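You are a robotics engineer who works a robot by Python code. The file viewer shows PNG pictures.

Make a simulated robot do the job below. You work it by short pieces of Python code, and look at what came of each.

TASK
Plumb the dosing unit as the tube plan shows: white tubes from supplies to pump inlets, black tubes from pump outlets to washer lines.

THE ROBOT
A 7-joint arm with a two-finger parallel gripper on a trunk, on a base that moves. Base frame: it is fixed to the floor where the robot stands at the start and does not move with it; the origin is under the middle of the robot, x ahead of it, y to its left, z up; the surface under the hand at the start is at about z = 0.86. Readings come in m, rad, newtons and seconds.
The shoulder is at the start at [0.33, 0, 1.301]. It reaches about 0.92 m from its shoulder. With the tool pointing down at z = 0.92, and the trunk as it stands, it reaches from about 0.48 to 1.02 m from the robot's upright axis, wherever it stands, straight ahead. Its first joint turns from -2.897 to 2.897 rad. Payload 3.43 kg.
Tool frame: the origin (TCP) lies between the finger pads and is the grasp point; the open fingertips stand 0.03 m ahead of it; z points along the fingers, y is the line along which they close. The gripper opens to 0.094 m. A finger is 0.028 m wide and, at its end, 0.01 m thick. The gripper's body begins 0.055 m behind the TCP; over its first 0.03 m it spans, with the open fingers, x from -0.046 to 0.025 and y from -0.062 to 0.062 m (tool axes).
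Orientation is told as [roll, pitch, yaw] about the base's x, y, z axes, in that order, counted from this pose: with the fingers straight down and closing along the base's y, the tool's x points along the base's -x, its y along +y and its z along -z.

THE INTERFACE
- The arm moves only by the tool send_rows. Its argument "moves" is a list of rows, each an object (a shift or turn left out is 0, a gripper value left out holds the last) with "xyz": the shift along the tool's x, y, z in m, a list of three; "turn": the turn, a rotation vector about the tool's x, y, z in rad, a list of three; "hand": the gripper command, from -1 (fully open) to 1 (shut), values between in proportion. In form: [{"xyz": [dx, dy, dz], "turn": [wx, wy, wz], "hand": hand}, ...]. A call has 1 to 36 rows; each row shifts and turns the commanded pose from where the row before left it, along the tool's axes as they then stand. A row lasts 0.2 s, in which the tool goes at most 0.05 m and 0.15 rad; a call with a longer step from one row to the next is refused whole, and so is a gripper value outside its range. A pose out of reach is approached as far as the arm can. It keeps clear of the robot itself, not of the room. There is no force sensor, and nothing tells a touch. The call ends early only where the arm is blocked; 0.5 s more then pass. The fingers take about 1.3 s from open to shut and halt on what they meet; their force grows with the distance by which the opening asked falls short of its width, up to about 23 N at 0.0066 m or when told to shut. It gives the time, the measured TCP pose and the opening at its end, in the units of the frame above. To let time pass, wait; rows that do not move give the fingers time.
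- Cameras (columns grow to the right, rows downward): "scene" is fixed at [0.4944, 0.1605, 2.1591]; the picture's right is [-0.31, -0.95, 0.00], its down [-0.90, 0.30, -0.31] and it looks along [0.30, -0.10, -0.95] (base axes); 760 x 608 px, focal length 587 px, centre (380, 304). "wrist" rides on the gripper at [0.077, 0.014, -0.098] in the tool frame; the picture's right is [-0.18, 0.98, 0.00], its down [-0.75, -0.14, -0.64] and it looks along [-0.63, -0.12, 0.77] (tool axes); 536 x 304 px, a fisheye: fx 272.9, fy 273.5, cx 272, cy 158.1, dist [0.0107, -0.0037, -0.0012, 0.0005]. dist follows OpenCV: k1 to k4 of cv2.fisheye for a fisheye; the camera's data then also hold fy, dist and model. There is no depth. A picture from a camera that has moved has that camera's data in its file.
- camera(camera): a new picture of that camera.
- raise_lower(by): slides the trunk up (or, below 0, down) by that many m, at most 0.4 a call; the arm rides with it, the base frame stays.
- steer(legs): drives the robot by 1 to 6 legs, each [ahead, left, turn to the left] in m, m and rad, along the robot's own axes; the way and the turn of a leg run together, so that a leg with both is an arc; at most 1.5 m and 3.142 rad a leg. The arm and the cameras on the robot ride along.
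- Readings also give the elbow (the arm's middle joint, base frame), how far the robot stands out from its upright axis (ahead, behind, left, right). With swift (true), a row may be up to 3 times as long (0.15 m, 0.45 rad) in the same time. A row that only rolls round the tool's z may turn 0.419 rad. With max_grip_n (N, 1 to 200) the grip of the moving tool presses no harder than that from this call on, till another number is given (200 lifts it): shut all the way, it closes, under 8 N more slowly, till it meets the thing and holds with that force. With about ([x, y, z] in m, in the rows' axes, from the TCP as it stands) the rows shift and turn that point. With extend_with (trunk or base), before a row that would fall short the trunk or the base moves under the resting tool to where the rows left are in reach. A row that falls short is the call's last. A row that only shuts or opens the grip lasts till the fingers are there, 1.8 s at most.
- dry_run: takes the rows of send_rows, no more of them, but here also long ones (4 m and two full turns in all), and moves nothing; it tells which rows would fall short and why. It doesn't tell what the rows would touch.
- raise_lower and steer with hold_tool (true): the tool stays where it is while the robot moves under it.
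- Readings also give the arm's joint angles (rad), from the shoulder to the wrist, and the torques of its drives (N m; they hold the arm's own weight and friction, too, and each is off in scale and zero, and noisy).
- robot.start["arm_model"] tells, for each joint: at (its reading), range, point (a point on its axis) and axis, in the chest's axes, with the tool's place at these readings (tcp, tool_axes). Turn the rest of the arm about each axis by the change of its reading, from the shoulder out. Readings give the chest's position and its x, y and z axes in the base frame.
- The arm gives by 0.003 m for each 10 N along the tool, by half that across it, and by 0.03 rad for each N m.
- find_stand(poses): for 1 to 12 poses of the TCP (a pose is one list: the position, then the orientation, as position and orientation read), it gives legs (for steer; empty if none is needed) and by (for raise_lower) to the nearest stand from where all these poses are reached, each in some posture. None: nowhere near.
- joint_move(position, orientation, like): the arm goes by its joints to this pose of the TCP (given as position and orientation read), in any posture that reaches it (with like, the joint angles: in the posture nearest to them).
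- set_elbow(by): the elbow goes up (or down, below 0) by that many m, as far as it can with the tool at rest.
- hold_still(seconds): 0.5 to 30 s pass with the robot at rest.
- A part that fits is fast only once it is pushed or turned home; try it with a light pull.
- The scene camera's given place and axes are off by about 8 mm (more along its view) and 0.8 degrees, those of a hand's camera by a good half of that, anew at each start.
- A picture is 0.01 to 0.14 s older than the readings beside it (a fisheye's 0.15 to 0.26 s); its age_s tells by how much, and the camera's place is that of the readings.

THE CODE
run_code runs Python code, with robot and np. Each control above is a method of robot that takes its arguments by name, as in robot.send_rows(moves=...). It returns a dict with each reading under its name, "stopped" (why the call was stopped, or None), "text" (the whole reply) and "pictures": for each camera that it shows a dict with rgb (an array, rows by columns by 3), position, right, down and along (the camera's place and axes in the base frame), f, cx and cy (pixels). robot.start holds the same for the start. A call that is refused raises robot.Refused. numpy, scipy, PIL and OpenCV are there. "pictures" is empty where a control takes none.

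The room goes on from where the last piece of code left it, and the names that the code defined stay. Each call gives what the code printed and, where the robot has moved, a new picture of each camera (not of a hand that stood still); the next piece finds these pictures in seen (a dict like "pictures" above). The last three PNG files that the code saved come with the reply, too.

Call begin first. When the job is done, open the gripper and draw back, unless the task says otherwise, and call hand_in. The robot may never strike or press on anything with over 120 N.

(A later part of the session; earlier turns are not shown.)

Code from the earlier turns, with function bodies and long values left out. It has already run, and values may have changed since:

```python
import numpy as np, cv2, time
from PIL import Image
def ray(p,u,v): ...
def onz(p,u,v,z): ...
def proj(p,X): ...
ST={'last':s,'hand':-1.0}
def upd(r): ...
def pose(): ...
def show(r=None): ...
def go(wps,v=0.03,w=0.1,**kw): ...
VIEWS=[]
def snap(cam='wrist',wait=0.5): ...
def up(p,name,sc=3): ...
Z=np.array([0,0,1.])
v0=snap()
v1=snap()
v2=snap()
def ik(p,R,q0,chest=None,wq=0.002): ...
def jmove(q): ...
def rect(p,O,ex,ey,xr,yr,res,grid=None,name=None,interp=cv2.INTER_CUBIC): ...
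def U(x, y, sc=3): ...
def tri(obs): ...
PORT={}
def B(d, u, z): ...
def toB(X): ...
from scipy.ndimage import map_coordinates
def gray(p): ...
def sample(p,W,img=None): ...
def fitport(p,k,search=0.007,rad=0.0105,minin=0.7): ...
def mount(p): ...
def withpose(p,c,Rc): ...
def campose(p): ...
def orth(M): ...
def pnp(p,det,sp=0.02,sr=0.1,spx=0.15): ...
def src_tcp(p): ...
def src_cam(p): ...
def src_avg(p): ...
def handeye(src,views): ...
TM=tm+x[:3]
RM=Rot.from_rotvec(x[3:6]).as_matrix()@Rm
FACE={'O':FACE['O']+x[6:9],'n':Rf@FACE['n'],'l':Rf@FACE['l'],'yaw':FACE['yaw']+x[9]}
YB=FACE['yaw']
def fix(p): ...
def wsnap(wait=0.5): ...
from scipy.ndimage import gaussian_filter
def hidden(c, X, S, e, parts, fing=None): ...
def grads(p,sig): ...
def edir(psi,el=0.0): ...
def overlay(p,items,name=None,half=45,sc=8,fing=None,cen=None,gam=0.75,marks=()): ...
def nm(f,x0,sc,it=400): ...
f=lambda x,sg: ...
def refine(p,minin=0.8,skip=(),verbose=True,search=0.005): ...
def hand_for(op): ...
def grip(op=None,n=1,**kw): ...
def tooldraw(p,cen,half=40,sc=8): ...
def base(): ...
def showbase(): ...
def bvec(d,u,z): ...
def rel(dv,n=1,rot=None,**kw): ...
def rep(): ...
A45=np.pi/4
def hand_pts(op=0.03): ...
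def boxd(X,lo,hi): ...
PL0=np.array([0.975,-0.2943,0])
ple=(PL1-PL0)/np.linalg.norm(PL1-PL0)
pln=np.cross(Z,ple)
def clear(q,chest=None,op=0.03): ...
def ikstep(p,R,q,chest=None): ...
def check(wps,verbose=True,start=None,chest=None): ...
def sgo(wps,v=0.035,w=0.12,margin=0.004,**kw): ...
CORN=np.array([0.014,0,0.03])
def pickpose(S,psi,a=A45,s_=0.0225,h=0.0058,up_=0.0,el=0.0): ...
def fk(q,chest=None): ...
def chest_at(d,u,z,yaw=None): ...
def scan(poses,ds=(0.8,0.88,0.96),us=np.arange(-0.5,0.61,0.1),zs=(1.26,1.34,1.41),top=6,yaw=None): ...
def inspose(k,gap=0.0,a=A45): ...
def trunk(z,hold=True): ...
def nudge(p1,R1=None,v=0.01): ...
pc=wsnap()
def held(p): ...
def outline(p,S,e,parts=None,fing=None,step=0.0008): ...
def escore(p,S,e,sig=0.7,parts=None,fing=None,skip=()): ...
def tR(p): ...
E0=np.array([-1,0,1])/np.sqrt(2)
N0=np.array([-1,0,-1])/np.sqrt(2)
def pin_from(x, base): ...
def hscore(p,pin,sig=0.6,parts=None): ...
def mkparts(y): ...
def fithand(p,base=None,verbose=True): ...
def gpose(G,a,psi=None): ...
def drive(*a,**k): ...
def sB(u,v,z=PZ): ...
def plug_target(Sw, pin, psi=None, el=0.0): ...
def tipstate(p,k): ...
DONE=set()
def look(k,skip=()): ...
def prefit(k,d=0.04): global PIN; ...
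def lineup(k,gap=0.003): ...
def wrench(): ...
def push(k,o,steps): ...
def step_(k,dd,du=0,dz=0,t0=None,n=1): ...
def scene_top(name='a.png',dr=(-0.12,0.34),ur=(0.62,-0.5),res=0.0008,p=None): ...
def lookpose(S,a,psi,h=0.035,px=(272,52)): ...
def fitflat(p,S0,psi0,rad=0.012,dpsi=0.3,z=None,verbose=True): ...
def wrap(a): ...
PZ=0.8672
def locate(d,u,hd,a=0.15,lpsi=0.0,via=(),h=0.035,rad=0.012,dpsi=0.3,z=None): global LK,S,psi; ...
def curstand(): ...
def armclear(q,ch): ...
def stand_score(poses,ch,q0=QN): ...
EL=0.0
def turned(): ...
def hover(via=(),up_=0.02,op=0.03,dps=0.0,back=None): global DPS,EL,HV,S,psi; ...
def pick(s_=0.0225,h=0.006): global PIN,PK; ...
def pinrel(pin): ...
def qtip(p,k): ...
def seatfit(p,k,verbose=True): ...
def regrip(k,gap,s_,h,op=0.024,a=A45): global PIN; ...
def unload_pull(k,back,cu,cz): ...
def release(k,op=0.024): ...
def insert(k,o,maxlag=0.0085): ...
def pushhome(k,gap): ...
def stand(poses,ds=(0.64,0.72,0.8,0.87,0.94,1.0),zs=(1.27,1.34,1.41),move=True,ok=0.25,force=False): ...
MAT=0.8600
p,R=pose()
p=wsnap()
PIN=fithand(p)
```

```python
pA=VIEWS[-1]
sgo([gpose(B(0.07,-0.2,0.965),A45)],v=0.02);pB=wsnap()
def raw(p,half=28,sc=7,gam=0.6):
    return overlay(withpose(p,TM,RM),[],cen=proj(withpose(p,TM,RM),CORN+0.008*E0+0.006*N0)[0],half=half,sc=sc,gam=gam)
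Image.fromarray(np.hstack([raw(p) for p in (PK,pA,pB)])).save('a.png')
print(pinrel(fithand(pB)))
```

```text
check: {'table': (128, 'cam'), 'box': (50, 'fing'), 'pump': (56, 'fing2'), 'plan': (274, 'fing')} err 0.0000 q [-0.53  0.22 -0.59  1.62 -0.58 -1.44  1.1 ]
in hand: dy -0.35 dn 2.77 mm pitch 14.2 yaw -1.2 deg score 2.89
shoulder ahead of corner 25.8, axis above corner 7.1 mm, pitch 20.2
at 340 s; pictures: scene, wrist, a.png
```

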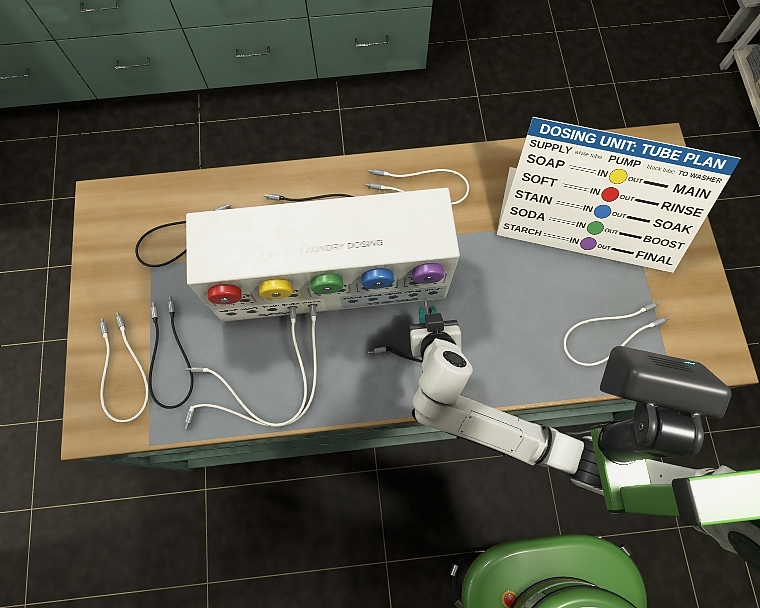

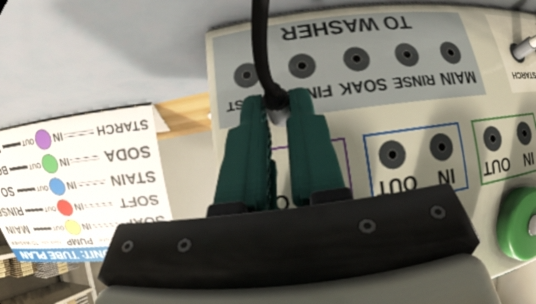

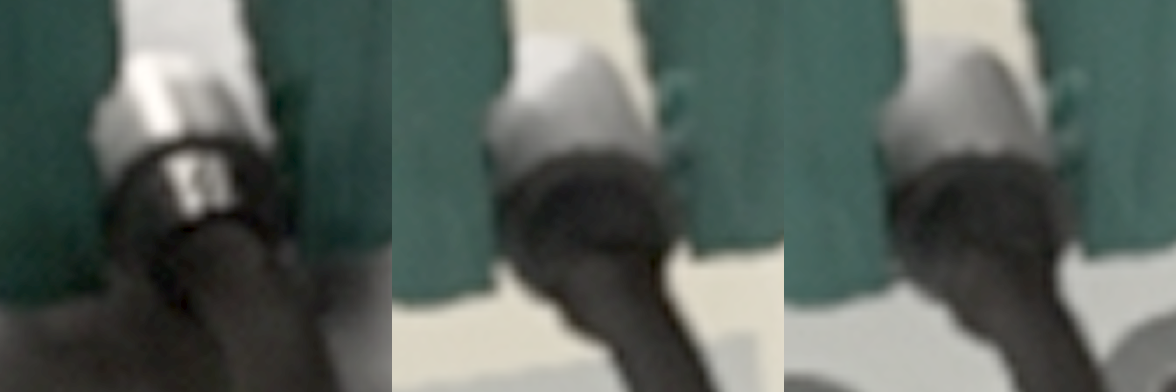

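```python
def loc(p):
    if 'loc' not in p: p['loc']=withpose({k:p[k] for k in('rgb','f','fy','cx','cy','dist','model')},TM,RM)
    return p['loc']
def cgrads(o,sig):
    key=('cg',sig)
    if key not in o:
        I=o['rgb'].astype(float)+10;L=np.log(I.mean(2))*60;C=(np.log(I[...,0])-np.log(I[...,2]))*150
        o[key]=[(gaussian_filter(A,s_,order=(0,1)),gaussian_filter(A,s_,order=(1,0))) for A,s_ in ((L,sig),(C,sig+0.3))]
    return o[key]
def arc(o,pin,s_,r,a0,a1,n=14):
    c=TM-pin['S'];e=pin['e'];w=c-(c@e)*e;w/=np.linalg.norm(w);sd=np.cross(e,w);an=np.linspace(a0,a1,n)
    D=np.cos(an)[:,None]*w+np.sin(an)[:,None]*sd;X=pin['S']+s_*e+r*D;uv=proj(o,X);nn=proj(o,X+1e-4*D)-uv
    return uv,nn/np.linalg.norm(nn,axis=1)[:,None]
def hscore(p,pin,sig=0.6,detail=False):
    o=loc(p);G=cgrads(o,sig)
    def dg(uv,n,ch): return map_coordinates(G[ch][0],uv.T[::-1],order=1)*n[:,0]+map_coordinates(G[ch][1],uv.T[::-1],order=1)*n[:,1]
    uv,n=arc(o,pin,0,0.0066,-0.25,1.15)   # front rim, the part between the fingers
    f=np.mean((dg(uv,n,0)**2+np.maximum(dg(uv,n,1),0)**2+0.2)**0.3)
    uv,n=arc(o,pin,-0.026,0.0066,-1.0,1.0)  # rear rim: brighter outside
    g=dg(uv,n,0);r=np.mean(np.sign(g)*(g**2+1e-6)**0.3)
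    uv,n=arc(o,pin,-0.026,0.0053,-1.3,1.3)  # white boot: brighter inside
    g=-dg(uv,n,0);b=np.mean(np.sign(g)*(g**2+1e-6)**0.3) if WHITE else 0
    return (f,r,b) if detail else f+0.7*r+0.5*b
def fithand(p,base=None,verbose=True,sn=0.0012):
    base=base or PIN
    pen=lambda y:(y[0]/0.0012)**2+(y[1]/sn)**2*0.5+(y[2]/0.25)**2+(y[3]/0.04)**2
    c=[(hscore(p,pin_from([0,a,b,0],base),0.9)-pen([0,a,b,0]),a,b) for a in np.arange(-0.002,0.00251,0.0005) for b in np.arange(-0.2,0.21,0.025)]
    c.sort(reverse=True);out=[nm(lambda y:-hscore(p,pin_from(y,base))+pen(y),[0,a,b,0],[.0003,.0003,.015,.015],it=200) for _,a,b in c[:2]]
    y,fv=min(out,key=lambda o:o[1]);pin=pin_from(y,base)
    if verbose: print('in hand: dy %.2f dn %.2f mm dpitch %.1f dyaw %.1f deg, scores'%(y[0]*1e3,y[1]*1e3,np.degrees(y[2]),np.degrees(y[3])),np.round(hscore(p,pin,detail=True),1),'|',pinrel(pin))
    return pin
def hview(p,pin,half=28,sc=7):
    o=loc(p);cen=proj(o,CORN+0.008*E0+0.006*N0)[0];im=np.ascontiguousarray(overlay(o,[],cen=cen,half=half,sc=sc,gam=0.65)[::-1,::-1]);u0,v0=int(cen[0])-half,int(cen[1])-half
    for a in ((0,0.0066,-0.3,1.3),(-0.026,0.0066,-1.4,1.4),(-0.036,0.0042,-3.1,3.1)):
        for u,v in arc(o,pin,*a,n=12)[0]: cv2.circle(im,(int(round((u-u0+0.5)*sc)),int(round((v-v0+0.5)*sc))),1,(255,0,0),-1)
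    return np.ascontiguousarray(im[::-1,::-1])
uv,_=arc(loc(PK),{'S':np.array([-0.0065,0.0005,0.0416]),'e':E0},0,0.0066,-0.25,1.15,3);print(uv)
WHITE=False;P0={'S':np.array([-0.0065,0.0005,0.0416]),'e':np.array([-0.7091,0,0.7051])}
f0=fithand(PK,P0);f1=fithand(pA,f0);f2=fithand(pB,f0)
WHITE=True;Pw={'S':np.array([-0.0062,0.0005,0.0404]),'e':np.array([-0.7113,-0.002,0.7029])};g1=fithand(pc,Pw);WHITE=False
Image.fromarray(np.hstack([hview(p,f,sc=6) for p,f in ((PK,f0),(pA,f1),(pB,f2),(pc,g1))])).save('a.png')
```

```text
[[286.6529 120.4691]
 [279.283  122.5653]
 [272.4039 119.561 ]]
in hand: dy -0.02 dn 0.53 mm dpitch 1.0 dyaw 0.3 deg, scores [3.2 7.2 0. ] | shoulder ahead of corner 22.8, axis above corner 6.7 mm, pitch 1.2
in hand: dy 0.18 dn -0.20 mm dpitch 5.4 dyaw -0.1 deg, scores [3.2 5.7 0. ] | shoulder ahead of corner 23.4, axis above corner 6.2 mm, pitch 6.5
in hand: dy 0.26 dn -0.33 mm dpitch 5.0 dyaw -0.9 deg, scores [3.6 5.4 0. ] | shoulder ahead of corner 23.4, axis above corner 6.1 mm, pitch 6.2
in hand: dy 0.09 dn 0.05 mm dpitch -0.1 dyaw 0.3 deg, scores [2.2 6.2 8.1] | shoulder ahead of corner 21.7, axis above corner 6.9 mm, pitch 0.2
at 340 s; pictures: a.png
```

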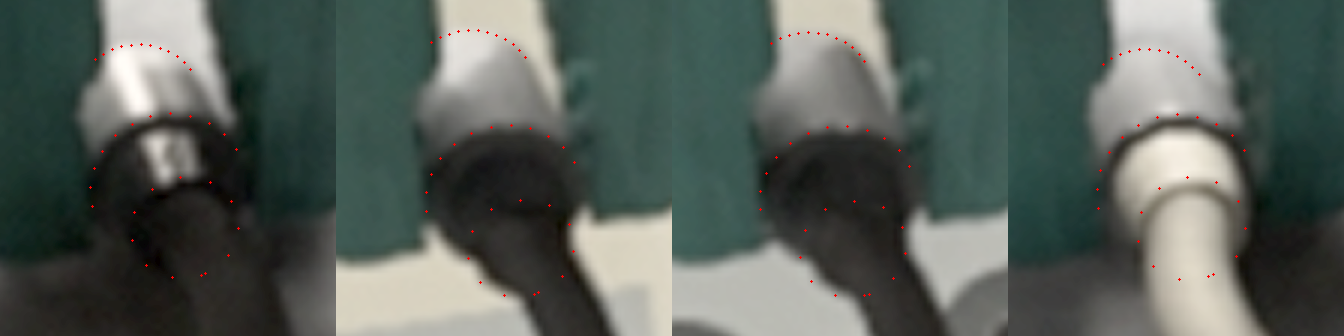

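```python
PIN=f2
sgo([gpose(B(0.11,-0.22,1.03),A45)],v=0.02)
drive(0.9,-0.05)
sgo([gpose(B(0.10,-0.30,1.15),1.0),gpose(B(0.10,-0.36,1.28),1.2),gpose(B(0.10,-0.38,1.385),1.35)],v=0.015,w=0.08);upd(robot.hold_still(seconds=5))
s1=snap('scene',0)
sgo([gpose(B(0.10,-0.38,1.32),1.3),gpose(B(0.10,-0.28,1.26),1.2)],v=0.01,w=0.08)
scene_top(ur=(0.2,-0.85));
```

```text
check: {'table': (150, 'cam'), 'box': (62, 'fing'), 'pump': (47, 'fing'), 'plan': (279, 'fing')} err 0.0000 q [-0.56  0.18 -0.58  1.88 -0.61 -1.65  0.99]
base [ 0.0089  0.1491 -0.2   ] in B [ 0.8792 -0.1766] rel yaw 0.000 chest [ 0.549  -0.1759  1.4089] out [0.787, 0.45, 0.318, 0.306] stopped in leg 1: the robot was blocked (the scanner: something stands in the base's way); the commanded pose is now the measured one
Traceback (most recent call last):
  File "code58", line 4, in <module>
    drive(0.9,-0.05)
    ~~~~~^^^^^^^^^^^
  File "code33", line 5, in drive
    if ST['last']['stopped']: raise RuntimeError(ST['last']['stopped'])
                              ^^^^^^^^^^^^^^^^^^^^^^^^^^^^^^^^^^^^^^^^^
RuntimeError: stopped in leg 1: the robot was blocked (the scanner: something stands in the base's way); the commanded pose is now the measured one
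at 353 s; pictures: scene, wrist
```

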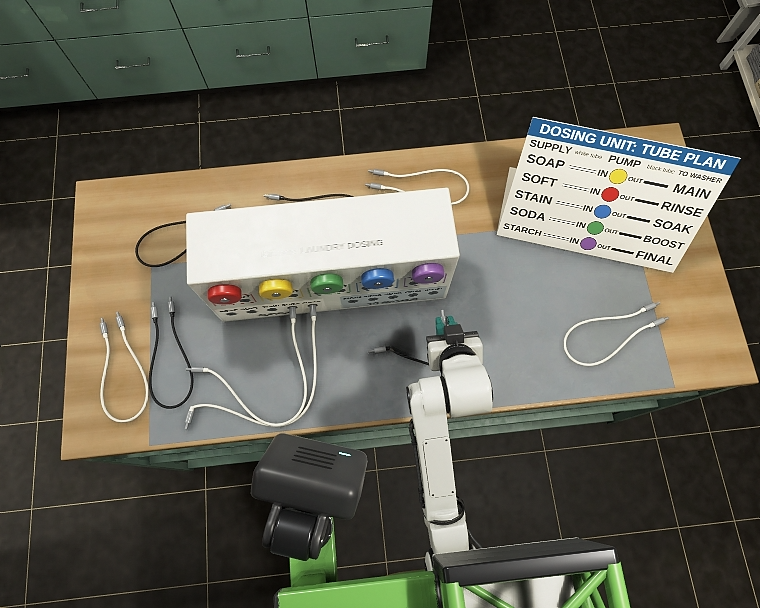

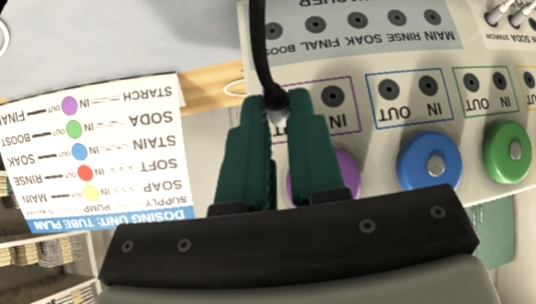

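```python
stand.__defaults__=((0.64,0.72,0.79,0.85),(1.27,1.34,1.41),True,0.25,False)
drive(0.85,-0.175);drive(0.85,-0.02)
sgo([gpose(B(0.10,-0.30,1.15),1.0),gpose(B(0.10,-0.36,1.28),1.2),gpose(B(0.10,-0.38,1.385),1.35)],v=0.015,w=0.08);upd(robot.hold_still(seconds=5))
s1=snap('scene',0)
sgo([gpose(B(0.10,-0.38,1.32),1.3),gpose(B(0.08,-0.30,1.26),1.15)],v=0.01,w=0.08)
scene_top(ur=(0.2,-0.85));
```

```text
base [ 0.0392  0.1432 -0.202 ] in B [ 0.8483 -0.1764] rel yaw -0.002 chest [ 0.5201 -0.175   1.4088] out [0.758, 0.45, 0.317, 0.304] None
base [ 0.0698  0.3021 -0.205 ] in B [ 0.85   -0.0146] rel yaw -0.005 chest [ 0.5226 -0.0167  1.4095] out [0.76, 0.45, 0.308, 0.32] None
check: {'table': (178, 'elbow'), 'box': (86, 'fing'), 'pump': (55, 'fing'), 'plan': (253, 'fing')} err 0.0000 q [ 0.58  0.76  0.45  2.26  0.8  -1.91 -0.35]
check: {'table': (184, 'elbow'), 'box': (151, 'fing'), 'pump': (156, 'fing'), 'plan': (272, 'fing')} err 0.0000 q [ 0.58  0.41  0.17  2.39  0.64 -1.76 -0.29]
at 374 s; pictures: scene, wrist, a.png
```

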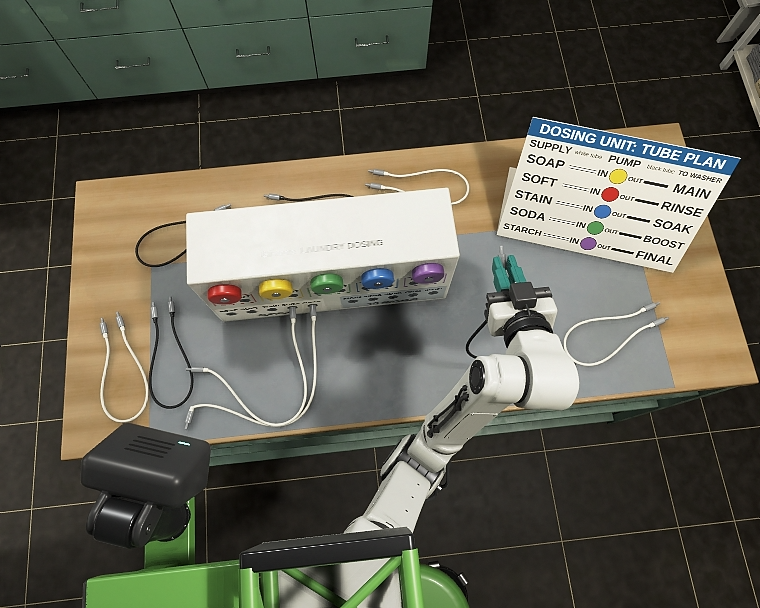

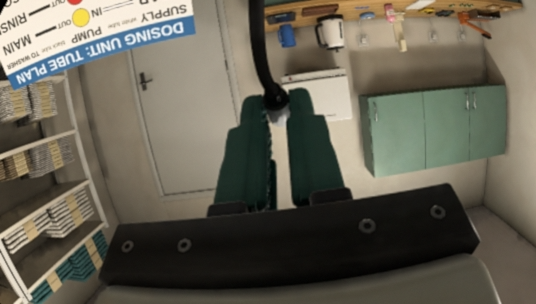

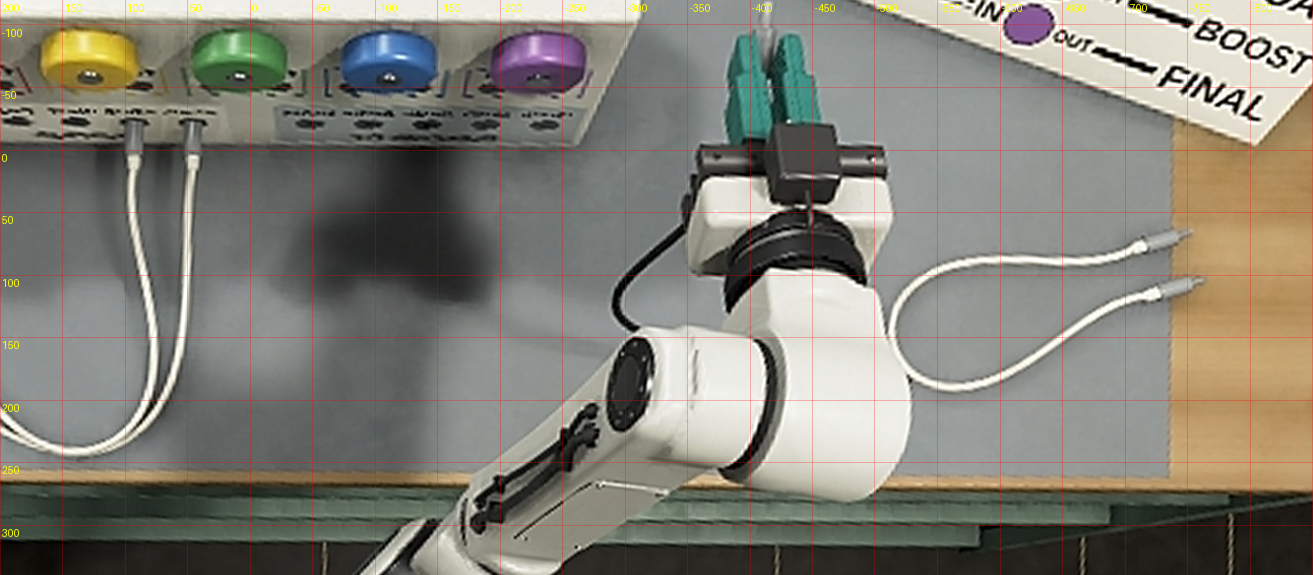

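```python
def prefit(k,d=0.04,via=()):
    global PIN
    u,z=PORT[k]
    sgo(list(via)+[plug_target(B(d,u,0.970 if z<0.95 else 0.975),PIN)],v=0.02,w=0.08)
    p=look(k);PIN=fithand(p);return p
def approach(k,via=()):
    pe=prefit(k,via=via);pf,o=lineup(k)
    Image.fromarray(np.hstack([hview(p,PIN) for p in (pe,pf)])).save('b.png');return o
stand([gpose(B(0.09,-0.2,1.15),0.95),gpose(B(0.09,-0.05,1.03),0.75)],move=False)
o=approach('MAIN',via=[gpose(B(0.08,-0.2,1.16),0.9),gpose(B(0.09,-0.05,1.03),0.7)])
```

```text
stand -> d 0.85 u -0.40 z 1.41 margin 0.35 clear 0.155
check: {'table': (149, 'cam'), 'box': (41, 'fing'), 'pump': (33, 'fing'), 'plan': (271, 'fing')} err 0.0000 q [ 0.16 -0.07 -0.25  2.11 -0.07 -1.36  0.07]
in hand: dy -0.42 dn -1.48 mm dpitch 4.8 dyaw -0.1 deg, scores [5.  4.1 0. ] | shoulder ahead of corner 23.6, axis above corner 4.3 mm, pitch 10.8
check: {'table': (103, 'fing'), 'box': (24, 'fing'), 'pump': (24, 'motor'), 'plan': (370, 'body')} err 0.0000 q [ 0.15 -0.02 -0.25  1.93 -0.05 -1.32  0.08]
  MAIN tip gap 11.0 du 1.11 dz 0.23 mm; axis yaw 0.0 pitch -0.2 deg; finger gap 25.4
  MAIN tip gap 2.7 du -0.74 dz 0.07 mm; axis yaw 0.0 pitch -0.3 deg; finger gap 17.0
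  MAIN tip gap 3.5 du -0.56 dz -0.30 mm; axis yaw 0.0 pitch -0.3 deg; finger gap 17.9
  MAIN tip gap 3.1 du 0.47 dz -0.05 mm; axis yaw 0.0 pitch -0.3 deg; finger gap 17.4
  ports used 5 corr [-0.5 -0.4 -0.2  0.7 -0.6  1.4]
at 384 s; pictures: scene, wrist, b.png
```

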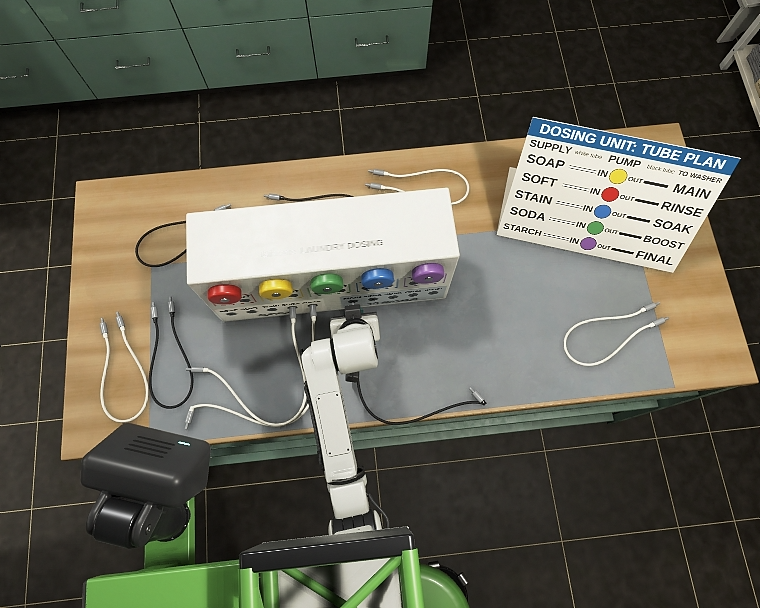

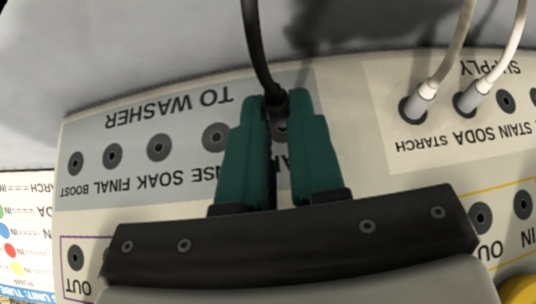

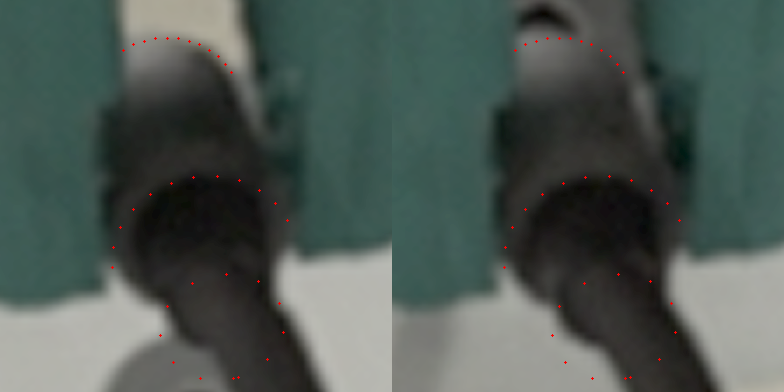

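```python
def hscore(p,pin,sig=0.6,detail=False):
    o=loc(p);G=cgrads(o,sig)
    def dg(uv,n,ch): return map_coordinates(G[ch][0],uv.T[::-1],order=1)*n[:,0]+map_coordinates(G[ch][1],uv.T[::-1],order=1)*n[:,1]
    sp=lambda g:np.sign(g)*(g**2+1e-6)**0.3
    uv,n=arc(o,pin,0,0.0066,-0.15,1.15)
    f=np.mean((dg(uv,n,0)**2+np.maximum(dg(uv,n,1),0)**2+0.2)**0.3)
    r=np.mean(sp(dg(*arc(o,pin,-0.026,0.0066,-1.0,1.0),0)))
    b=np.mean(sp(dg(*arc(o,pin,-0.026,0.0053,-1.3,1.3),0)))
    g=dg(*arc(o,pin,-0.0357,0.0041,1.7,2*np.pi-1.7,n=20),0)
    if WHITE: low=np.mean(np.sort(sp(np.abs(g)))[-8:]);tot=f+0.7*r-0.5*b+0.2*low
    else: low=np.mean(np.sort(sp(g))[-8:]);tot=f+0.5*r+0.3*b+0.5*low
    return (f,r,b,low) if detail else tot
fithand.__defaults__=(None,True,0.0008)
pe,pf=VIEWS[-6],VIEWS[-1]
fs=[fithand(p,f0) for p in (PK,pA,pB,pe,pf)]
Image.fromarray(np.hstack([hview(p,f,sc=5) for p,f in zip((PK,pA,pB,pe,pf),fs)])).save('a.png')
```

```text
in hand: dy -0.15 dn 0.64 mm dpitch -2.1 dyaw 0.7 deg, scores [3.2 5.1 2.9 2.6] | shoulder ahead of corner 22.6, axis above corner 7.4 mm, pitch -0.9
in hand: dy 0.11 dn -0.01 mm dpitch 4.5 dyaw -0.1 deg, scores [3.1 5.3 2.5 9.3] | shoulder ahead of corner 23.4, axis above corner 6.4 mm, pitch 5.7
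in hand: dy 0.02 dn -0.19 mm dpitch 4.5 dyaw -0.5 deg, scores [3.5 4.8 2.8 8.7] | shoulder ahead of corner 23.3, axis above corner 6.2 mm, pitch 5.6
Traceback (most recent call last):
  File "code61", line 16, in <module>
    fs=[fithand(p,f0) for p in (PK,pA,pB,pe,pf)]
        ~~~~~~~^^^^^^
  File "code57", line 28, in fithand
    c=[(hscore(p,pin_from([0,a,b,0],base),0.9)-pen([0,a,b,0]),a,b) for a in np.arange(-0.002,0.00251,0.0005) for b in np.arange(-0.2,0.21,0.025)]
        ~~~~~~^^^^^^^^^^^^^^^^^^^^^^^^^^^^^^^^
  File "code61", line 3, in hscore
    o=loc(p);G=cgrads(o,sig)
  File "code57", line 3, in loc
    if 'loc' not in p: p['loc']=withpose({k:p[k] for k in('rgb','f','fy','cx','cy','dist','model')},TM,RM)
                                            ~^^^
KeyError: 'fy'
at 384 s; pictures: none, as the robot has not moved
```

```python
pe,pf=VIEWS[-5],VIEWS[-1]
fs=[fithand(p,f0) for p in (pe,pf)]
PIN0=f0
def prefit(k,d=0.04,via=()):
    global PIN
    u,z=PORT[k]
    sgo(list(via)+[plug_target(B(d,u,0.970 if z<0.95 else 0.975),PIN)],v=0.02,w=0.08)
    p=look(k);PIN=fithand(p,PIN0);return p
PIN=fs[0]
rel(bvec(0.02,0,0),n=2)
o=approach('MAIN')
```

```text
in hand: dy -0.08 dn -0.33 mm dpitch 4.9 dyaw -0.7 deg, scores [ 5.  -1.8  2.9  8.4] | shoulder ahead of corner 23.4, axis above corner 6.1 mm, pitch 6.0
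in hand: dy -0.07 dn -0.91 mm dpitch 10.2 dyaw 0.8 deg, scores [4.4 1.6 4.8 6.3] | shoulder ahead of corner 23.8, axis above corner 5.1 mm, pitch 11.2
check: {'table': (128, 'fing'), 'box': (39, 'fing'), 'pump': (35, 'motor'), 'plan': (381, 'body')} err 0.0000 q [ 0.14 -0.08 -0.24  2.11 -0.07 -1.36  0.07]
in hand: dy -0.19 dn -0.59 mm dpitch 5.7 dyaw -0.8 deg, scores [ 4.7 -0.3  3.9  8. ] | shoulder ahead of corner 23.4, axis above corner 5.8 mm, pitch 6.8
check: {'table': (98, 'cam'), 'box': (25, 'fing'), 'pump': (31, 'motor'), 'plan': (374, 'body')} err 0.0000 q [ 0.14 -0.06 -0.24  1.94 -0.07 -1.22  0.08]
  MAIN tip gap 8.9 du 0.99 dz -1.23 mm; axis yaw -0.3 pitch -0.1 deg; finger gap 24.3
  MAIN tip gap 2.2 du 0.28 dz -0.29 mm; axis yaw -0.3 pitch -0.1 deg; finger gap 17.6
  ports used 5 corr [-0.  -0.3 -0.1 -0.8  0.7 -0.6]
at 390 s; pictures: scene, wrist, b.png
```

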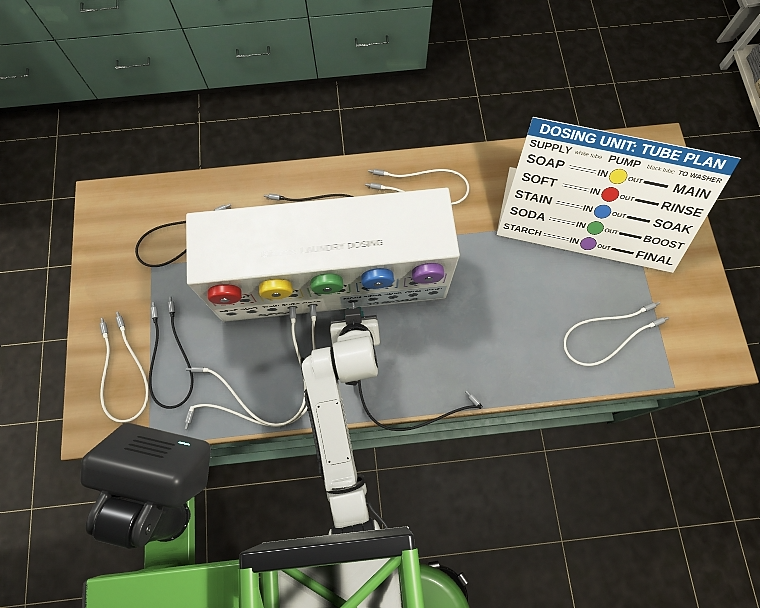

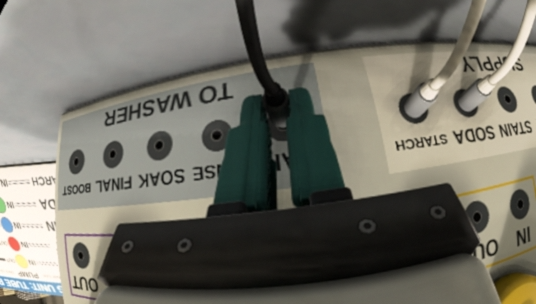

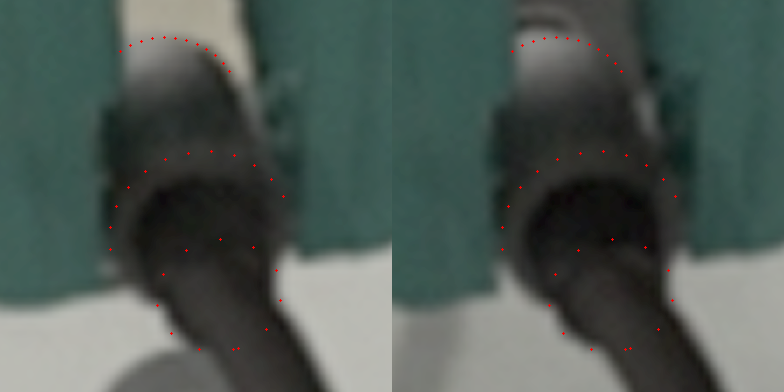

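```python
def finish(k,o):
    st=insert(k,o)
    if st=='on the face?': return False
    g=release(k)
    if g>0.0018 or st!='bottomed': g=pushhome(k,g)
    return g<0.0018
print(finish('MAIN',o))
```

```text
MAIN cmd/real: 2.5/3.0(2N) 5.0/4.1(5N) 7.5/6.4(7N) 10.0/8.0(9N) 11.5/8.6(12N) 13.0/9.3(15N) 14.5/9.5(16N) 16.0/12.1(16N) 17.5/12.9(16N) 19.0/14.3(16N) 20.5/14.4(20N) 22.0/14.6(25N) | du -0.3 dz -0.4 finger gap 0.4 finger near face
unloaded depth 14.8, pulled depth 14.8, pull 7 N
MAIN shoulder -0.6 mm from the face, yaw 0.1 pitch 0.3 score 4.06
check: {'table': (75, 'cam'), 'box': (4, 'fing'), 'pump': (26, 'motor'), 'plan': (367, 'body')} err 0.0000 q [ 0.14 -0.08 -0.23  1.88 -0.09 -1.02  0.1 ]
opening 0.0122 shoulder ahead of corner 24.0, axis above corner 12.0 mm, pitch -0.0
MAIN push home: 16.1/13.9(3N) 18.1/14.1(6N) 19.4/13.9(12N) 20.7/14.2(14N) 22.0/14.0(20N) | went -0.1 mm, finger gap 4.1
unloaded depth 14.1, pulled depth 14.0, pull 9 N
MAIN shoulder -0.2 mm from the face, yaw -0.2 pitch 0.4 score 4.14
True
at 425 s; pictures: scene, wrist, a.png
```

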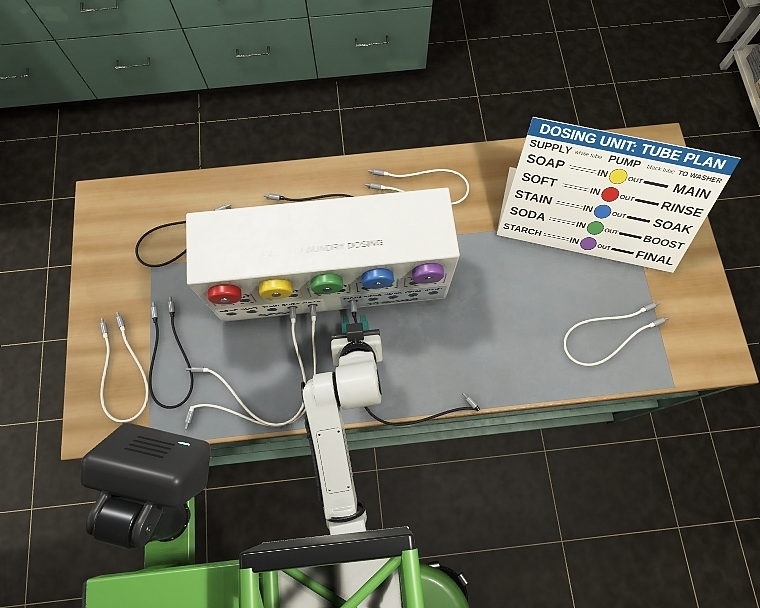

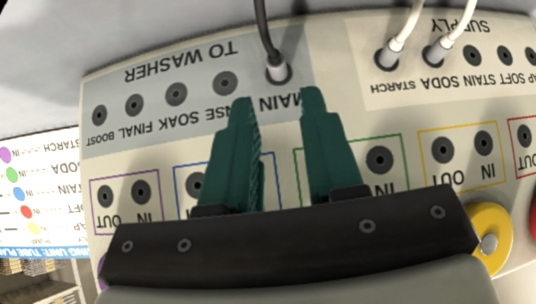

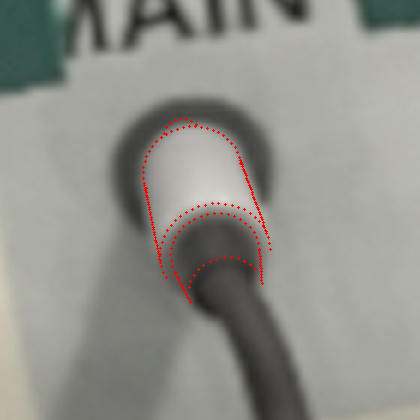

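```python
def lk(d,u,hd,a=0.15,lpsi=0,h=0.035): return lookpose(B(d,u,PZ)-0.012*edir(YB+np.radians(hd)),a,YB+np.radians(lpsi),h)
def pk(d,u,hd,up_=0.0): return pickpose(B(d,u,PZ),YB+np.radians(hd),up_=up_)
sgo([gpose(B(0.11,0.0,1.02),0.7),gpose(B(0.13,0.2,1.0),0.5,YB+0.3)])
stand([lk(0.097,0.326,83,0.25,30),pk(0.097,0.326,83,0.03),pk(0.097,0.326,83)])
locate(0.097,0.326,83,a=0.25,lpsi=30)
hover(back=bvec(0.01,0,0.02))
```

```text
check: {'table': (142, 'cam'), 'box': (60, 'fing'), 'pump': (52, 'fing'), 'plan': (408, 'fing')} err 0.0000 q [-0.18  0.06 -0.59  2.12 -0.19 -1.71  0.41]
stand ok 0.42 0.071
check: {'table': (85, 'fing'), 'box': (47, 'body'), 'pump': (38, 'body'), 'plan': (621, 'body')} err 0.0000 q [-0.34  0.39 -0.64  1.5   0.12 -1.58  0.46]
plug at [102.8 327.8 867.2] heading rel 80.2 deg score 2.84
check: {'table': (50, 'cam'), 'box': (49, 'body'), 'pump': (34, 'body'), 'plan': (577, 'wrist')} err 0.0000 q [ 0.03  0.14 -0.64  1.71  0.64 -1.25 -0.8 ]
joint fit: shift [0.6 0.2 1.3] z 867.8 dpsi 1.3 el 3.3 lat 1.0 score 6.89
at 433 s; pictures: scene, wrist, a.png
```

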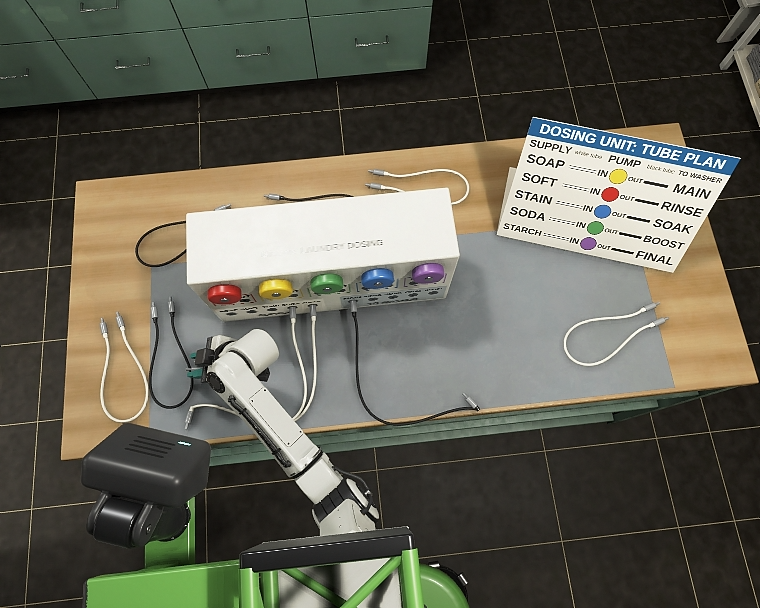

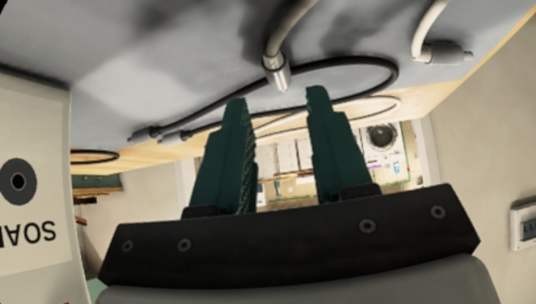

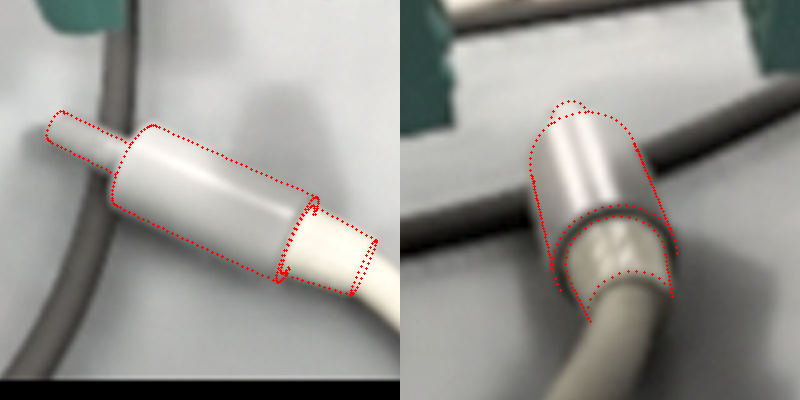

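```python
for p,(x_,y_),u in ((v0,(141,356),0.2),(v1,(1460,218),-0.2),(v2,(15,400),0.1)):
    refine(p,verbose=False);o_,d_=ray(p,*U(x_,y_));t=(u-toB(o_)[1])/(d_@FACE['l']);print('hub',toB(o_+t*d_))
def pick(s_=0.023,h=0.0066):
    global PIN,PK,PIN0
    el=EL if abs(EL)>0.05 else 0.0
    Sg,ps=turned()
    if el==0: Sg=Sg-Z*0.015*np.sin(EL)
    pp,Rp=pickpose(Sg,ps,s_=s_,h=h,el=el)
    cz=(pp+Rp@CORN)[2]
    if cz<MAT+0.0006: pp=pp+Z*(MAT+0.0006-cz)
    go([(pp+0.004*Z,Rp)],v=0.01,w=0.05);pa=refine(wsnap(),skip=DONE,verbose=False)
    t,R=tR(pa);rel(pp+Rp@CORN-(t+R@CORN));pb=refine(wsnap(),skip=DONE,verbose=False);t,R=tR(pb)
    err=(t+R@CORN)-(pp+Rp@CORN);print('corner err mm: along %.1f side %.1f up %.1f'%(err@edir(ps)*1e3,err@np.cross(Z,edir(ps))*1e3,err[2]*1e3))
    if err[2]>0.002: raise RuntimeError('finger rests on something')
    if np.linalg.norm(err)>0.0011:
        rel(-err);pb=refine(wsnap(),skip=DONE,verbose=False);t,R=tR(pb)
    PIN={'S':R.T@(Sg-t),'e':R.T@edir(ps,el)};PIN['S'][1]=0.0005;PIN['e'][1]=0
    grip(None,n=2);PK=wsnap();print('opening',PK['open'],'|',pinrel(PIN))
    PIN=fithand(PK,sn=0.0012);PIN0=PIN
    if not 0.0105<PK['open']<0.0135: raise RuntimeError('odd opening')
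WHITE=True;pick()
p,R=pose()
sgo([(p+bvec(0.003,0,0.02),R),gpose(B(0.12,0.24,0.96),A45,YB+0.9),gpose(B(0.11,0.12,1.0),A45,YB+0.3),gpose(B(0.09,0.03,1.0),A45)],v=0.02,w=0.08)
p=look('gI');PIN=fithand(p,PIN0);Image.fromarray(np.hstack([hview(PK,PIN0),hview(p,PIN)])).save('a.png')
```

```text
hub [0.0245 0.2    1.0759]
hub [ 0.0227 -0.2     1.0763]
hub [0.024  0.1    1.0763]
corner err mm: along 0.4 side 0.5 up 0.2
opening 0.0126 | shoulder ahead of corner 22.5, axis above corner 6.4 mm, pitch -0.1
in hand: dy -0.10 dn 1.04 mm dpitch 2.1 dyaw -0.0 deg, scores [ 6.8  8.  -8.2  4.8] | shoulder ahead of corner 22.8, axis above corner 7.3 mm, pitch 2.0
check: {'table': (41, 'cam'), 'box': (55, 'body'), 'pump': (45, 'body'), 'plan': (466, 'body')} err 0.0000 q [ 0.21 -0.18 -0.53  2.22 -0.3  -1.3   0.24]
in hand: dy 0.00 dn 0.07 mm dpitch -0.1 dyaw 0.2 deg, scores [ 7.2  6.1 -8.1  4.1] | shoulder ahead of corner 22.8, axis above corner 7.4 mm, pitch 1.9
at 442 s; pictures: scene, wrist, a.png
```

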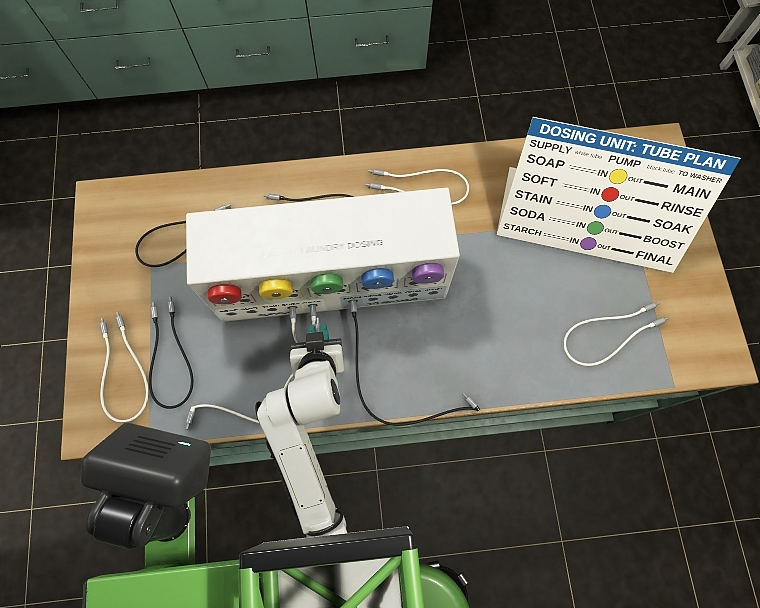

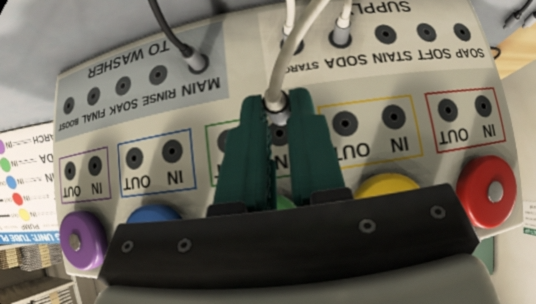

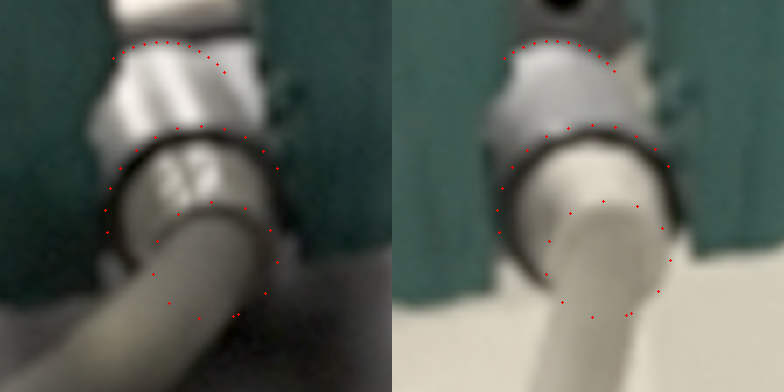

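```python
import inspect
def clear(q,chest=None,op=0.03):
    p,R,pts,axs=fk(q,chest);H,rr,names=hand_pts(op);X=p+H@R.T
    el=pts[3];fa=axs[4];wf=pts[4]+fa*((pts[5]-pts[4])@fa)
    A=[el]+[pts[4]+(wf-pts[4])*t for t in (0,.25,.5,.75,1)]+[(el+pts[1])/2]
    X=np.vstack([X,A]);rr=np.r_[rr,0.07,0.05,0.05,0.048,0.045,0.055,0.06];names=names+['elbow']+['fore']*5+['upper']
    Xb=toB(X);Xp=np.stack([(X-PL0)@ple,(X-PL0)@pln,X[:,2]],1);out={}
    for nm_,d in (('table',boxd(Xb,(-0.43,-0.95,0),(0.265,0.61,MAT))),('box',boxd(Xb,(-0.15,-0.262,0),(0,0.262,1.125))),('pump',boxd(Xb,(0,-0.235,1.043),(0.026,0.235,1.11))),('plan',boxd(Xp,(-0.015,-0.01,0),(0.435,0.17,1.14)))):
        d=d-rr
        if nm_=='table': d=np.where([n.startswith('fing') for n in names],d+0.05,d)
        i=np.argmin(d);out[nm_]=(d[i],names[i])
    return out
o=approach('gI')
if np.hypot(o[1],o[2])<0.001: print(finish('gI',o))
```

```text
check: {'table': (142, 'cam'), 'box': (42, 'fing'), 'pump': (50, 'fing2'), 'plan': (435, 'body')} err 0.0000 q [ 0.25 -0.12 -0.54  2.1  -0.25 -1.26  0.24]
in hand: dy -0.08 dn -0.17 mm dpitch -1.9 dyaw -0.1 deg, scores [ 4.   5.4 -8.1  4.2] | shoulder ahead of corner 22.6, axis above corner 7.2 mm, pitch 0.0
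check: {'table': (160, 'cam'), 'box': (26, 'fing'), 'pump': (24, 'fing2'), 'plan': (428, 'body')} err 0.0000 q [ 0.25 -0.07 -0.54  2.11 -0.23 -1.29  0.24]
  gI tip gap 10.7 du 0.59 dz -0.84 mm; axis yaw 0.0 pitch -0.1 deg; finger gap 27.4
  gI tip gap 3.0 du -0.14 dz -0.39 mm; axis yaw 0.0 pitch -0.1 deg; finger gap 19.8
  ports used 8 corr [-0.7 -0.2  0.2  1.1 -0.1  0. ]
gI cmd/real: 2.5/1.6(2N) 5.0/3.7(4N) 7.5/5.7(5N) 10.0/7.5(7N) 11.5/8.1(9N) 13.0/8.9(11N) 14.5/9.7(16N) 16.0/9.8(17N) 17.5/12.5(15N) 19.0/13.4(15N) 20.5/14.3(18N) 22.0/14.6(23N) | du 0.1 dz -0.1 finger gap 1.8 bottomed
unloaded depth 14.5, pulled depth 14.5, pull 4 N
gI shoulder -0.6 mm from the face, yaw 0.4 pitch 0.3 score 3.69
True
at 465 s; pictures: scene, wrist, b.png, a.png
```

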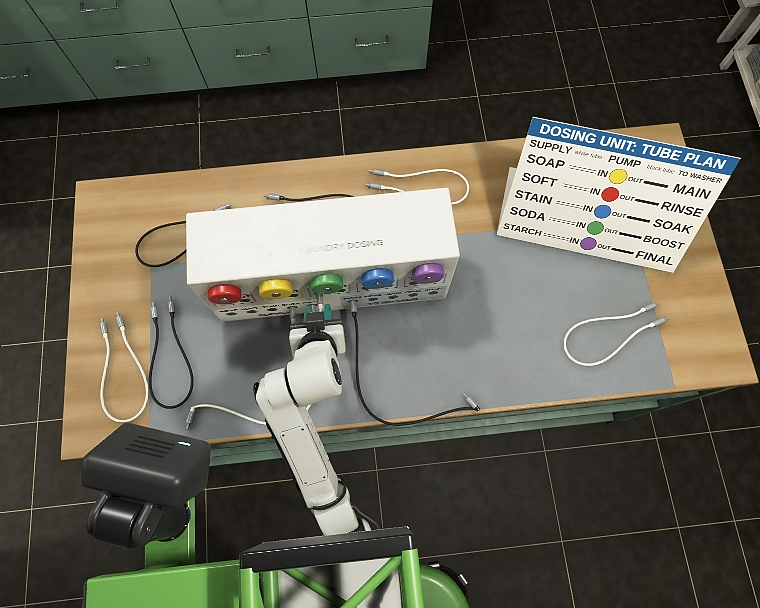

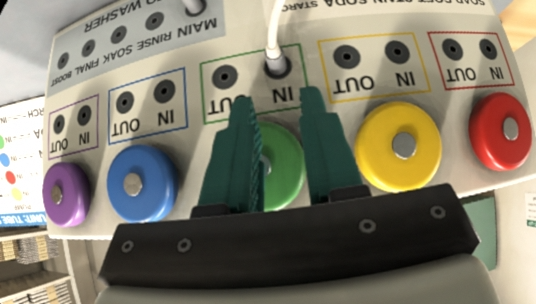

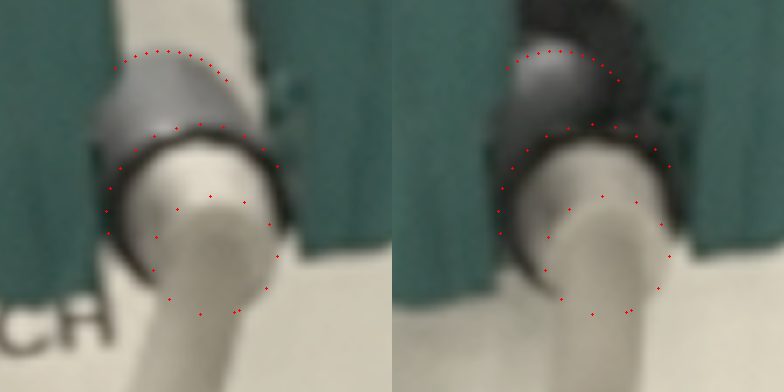

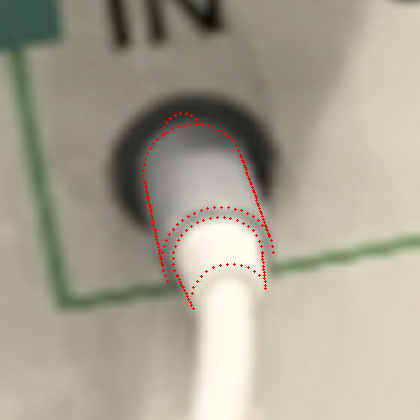

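```python
sgo([gpose(B(0.09,0.05,1.07),0.7),gpose(B(0.09,0.3,1.03),0.5)])
print(sB(171,304),sB(153,308))
stand([lk(-0.065,0.375,5,0.15,0),pk(-0.065,0.375,5,0.03),pk(-0.065,0.375,5)])
scene_top('b.png')
locate(-0.066,0.374,4,a=0.1,lpsi=0,via=[gpose(B(0.03,0.38,0.98),0.3)])
```

```text
check: {'table': (168, 'elbow'), 'box': (57, 'fing'), 'pump': (31, 'fing'), 'plan': (455, 'body')} err 0.0000 q [-0.28  0.42 -0.79  1.81 -0.15 -1.85  1.01]
[-0.0626  0.3707  0.8668] [-0.0577  0.4121  0.8668]
stand -> d 0.85 u 0.20 z 1.41 margin 0.48 clear 0.059
base [ 0.1097  0.5133 -0.202 ] in B [0.8529 0.2003] rel yaw -0.002 chest [0.5226 0.199  1.4081] out [0.783, 0.45, 0.345, 0.344] None
check: {'table': (85, 'fing'), 'box': (47, 'body'), 'pump': (57, 'body'), 'plan': (700, 'body')} err 0.0001 q [-0.11  0.7  -0.59  1.01  0.31 -1.54  0.6 ]
plug at [-61.1 376.1 867.2] heading rel 5.6 deg score 3.09
at 475 s; pictures: scene, wrist, b.png, a.png
```

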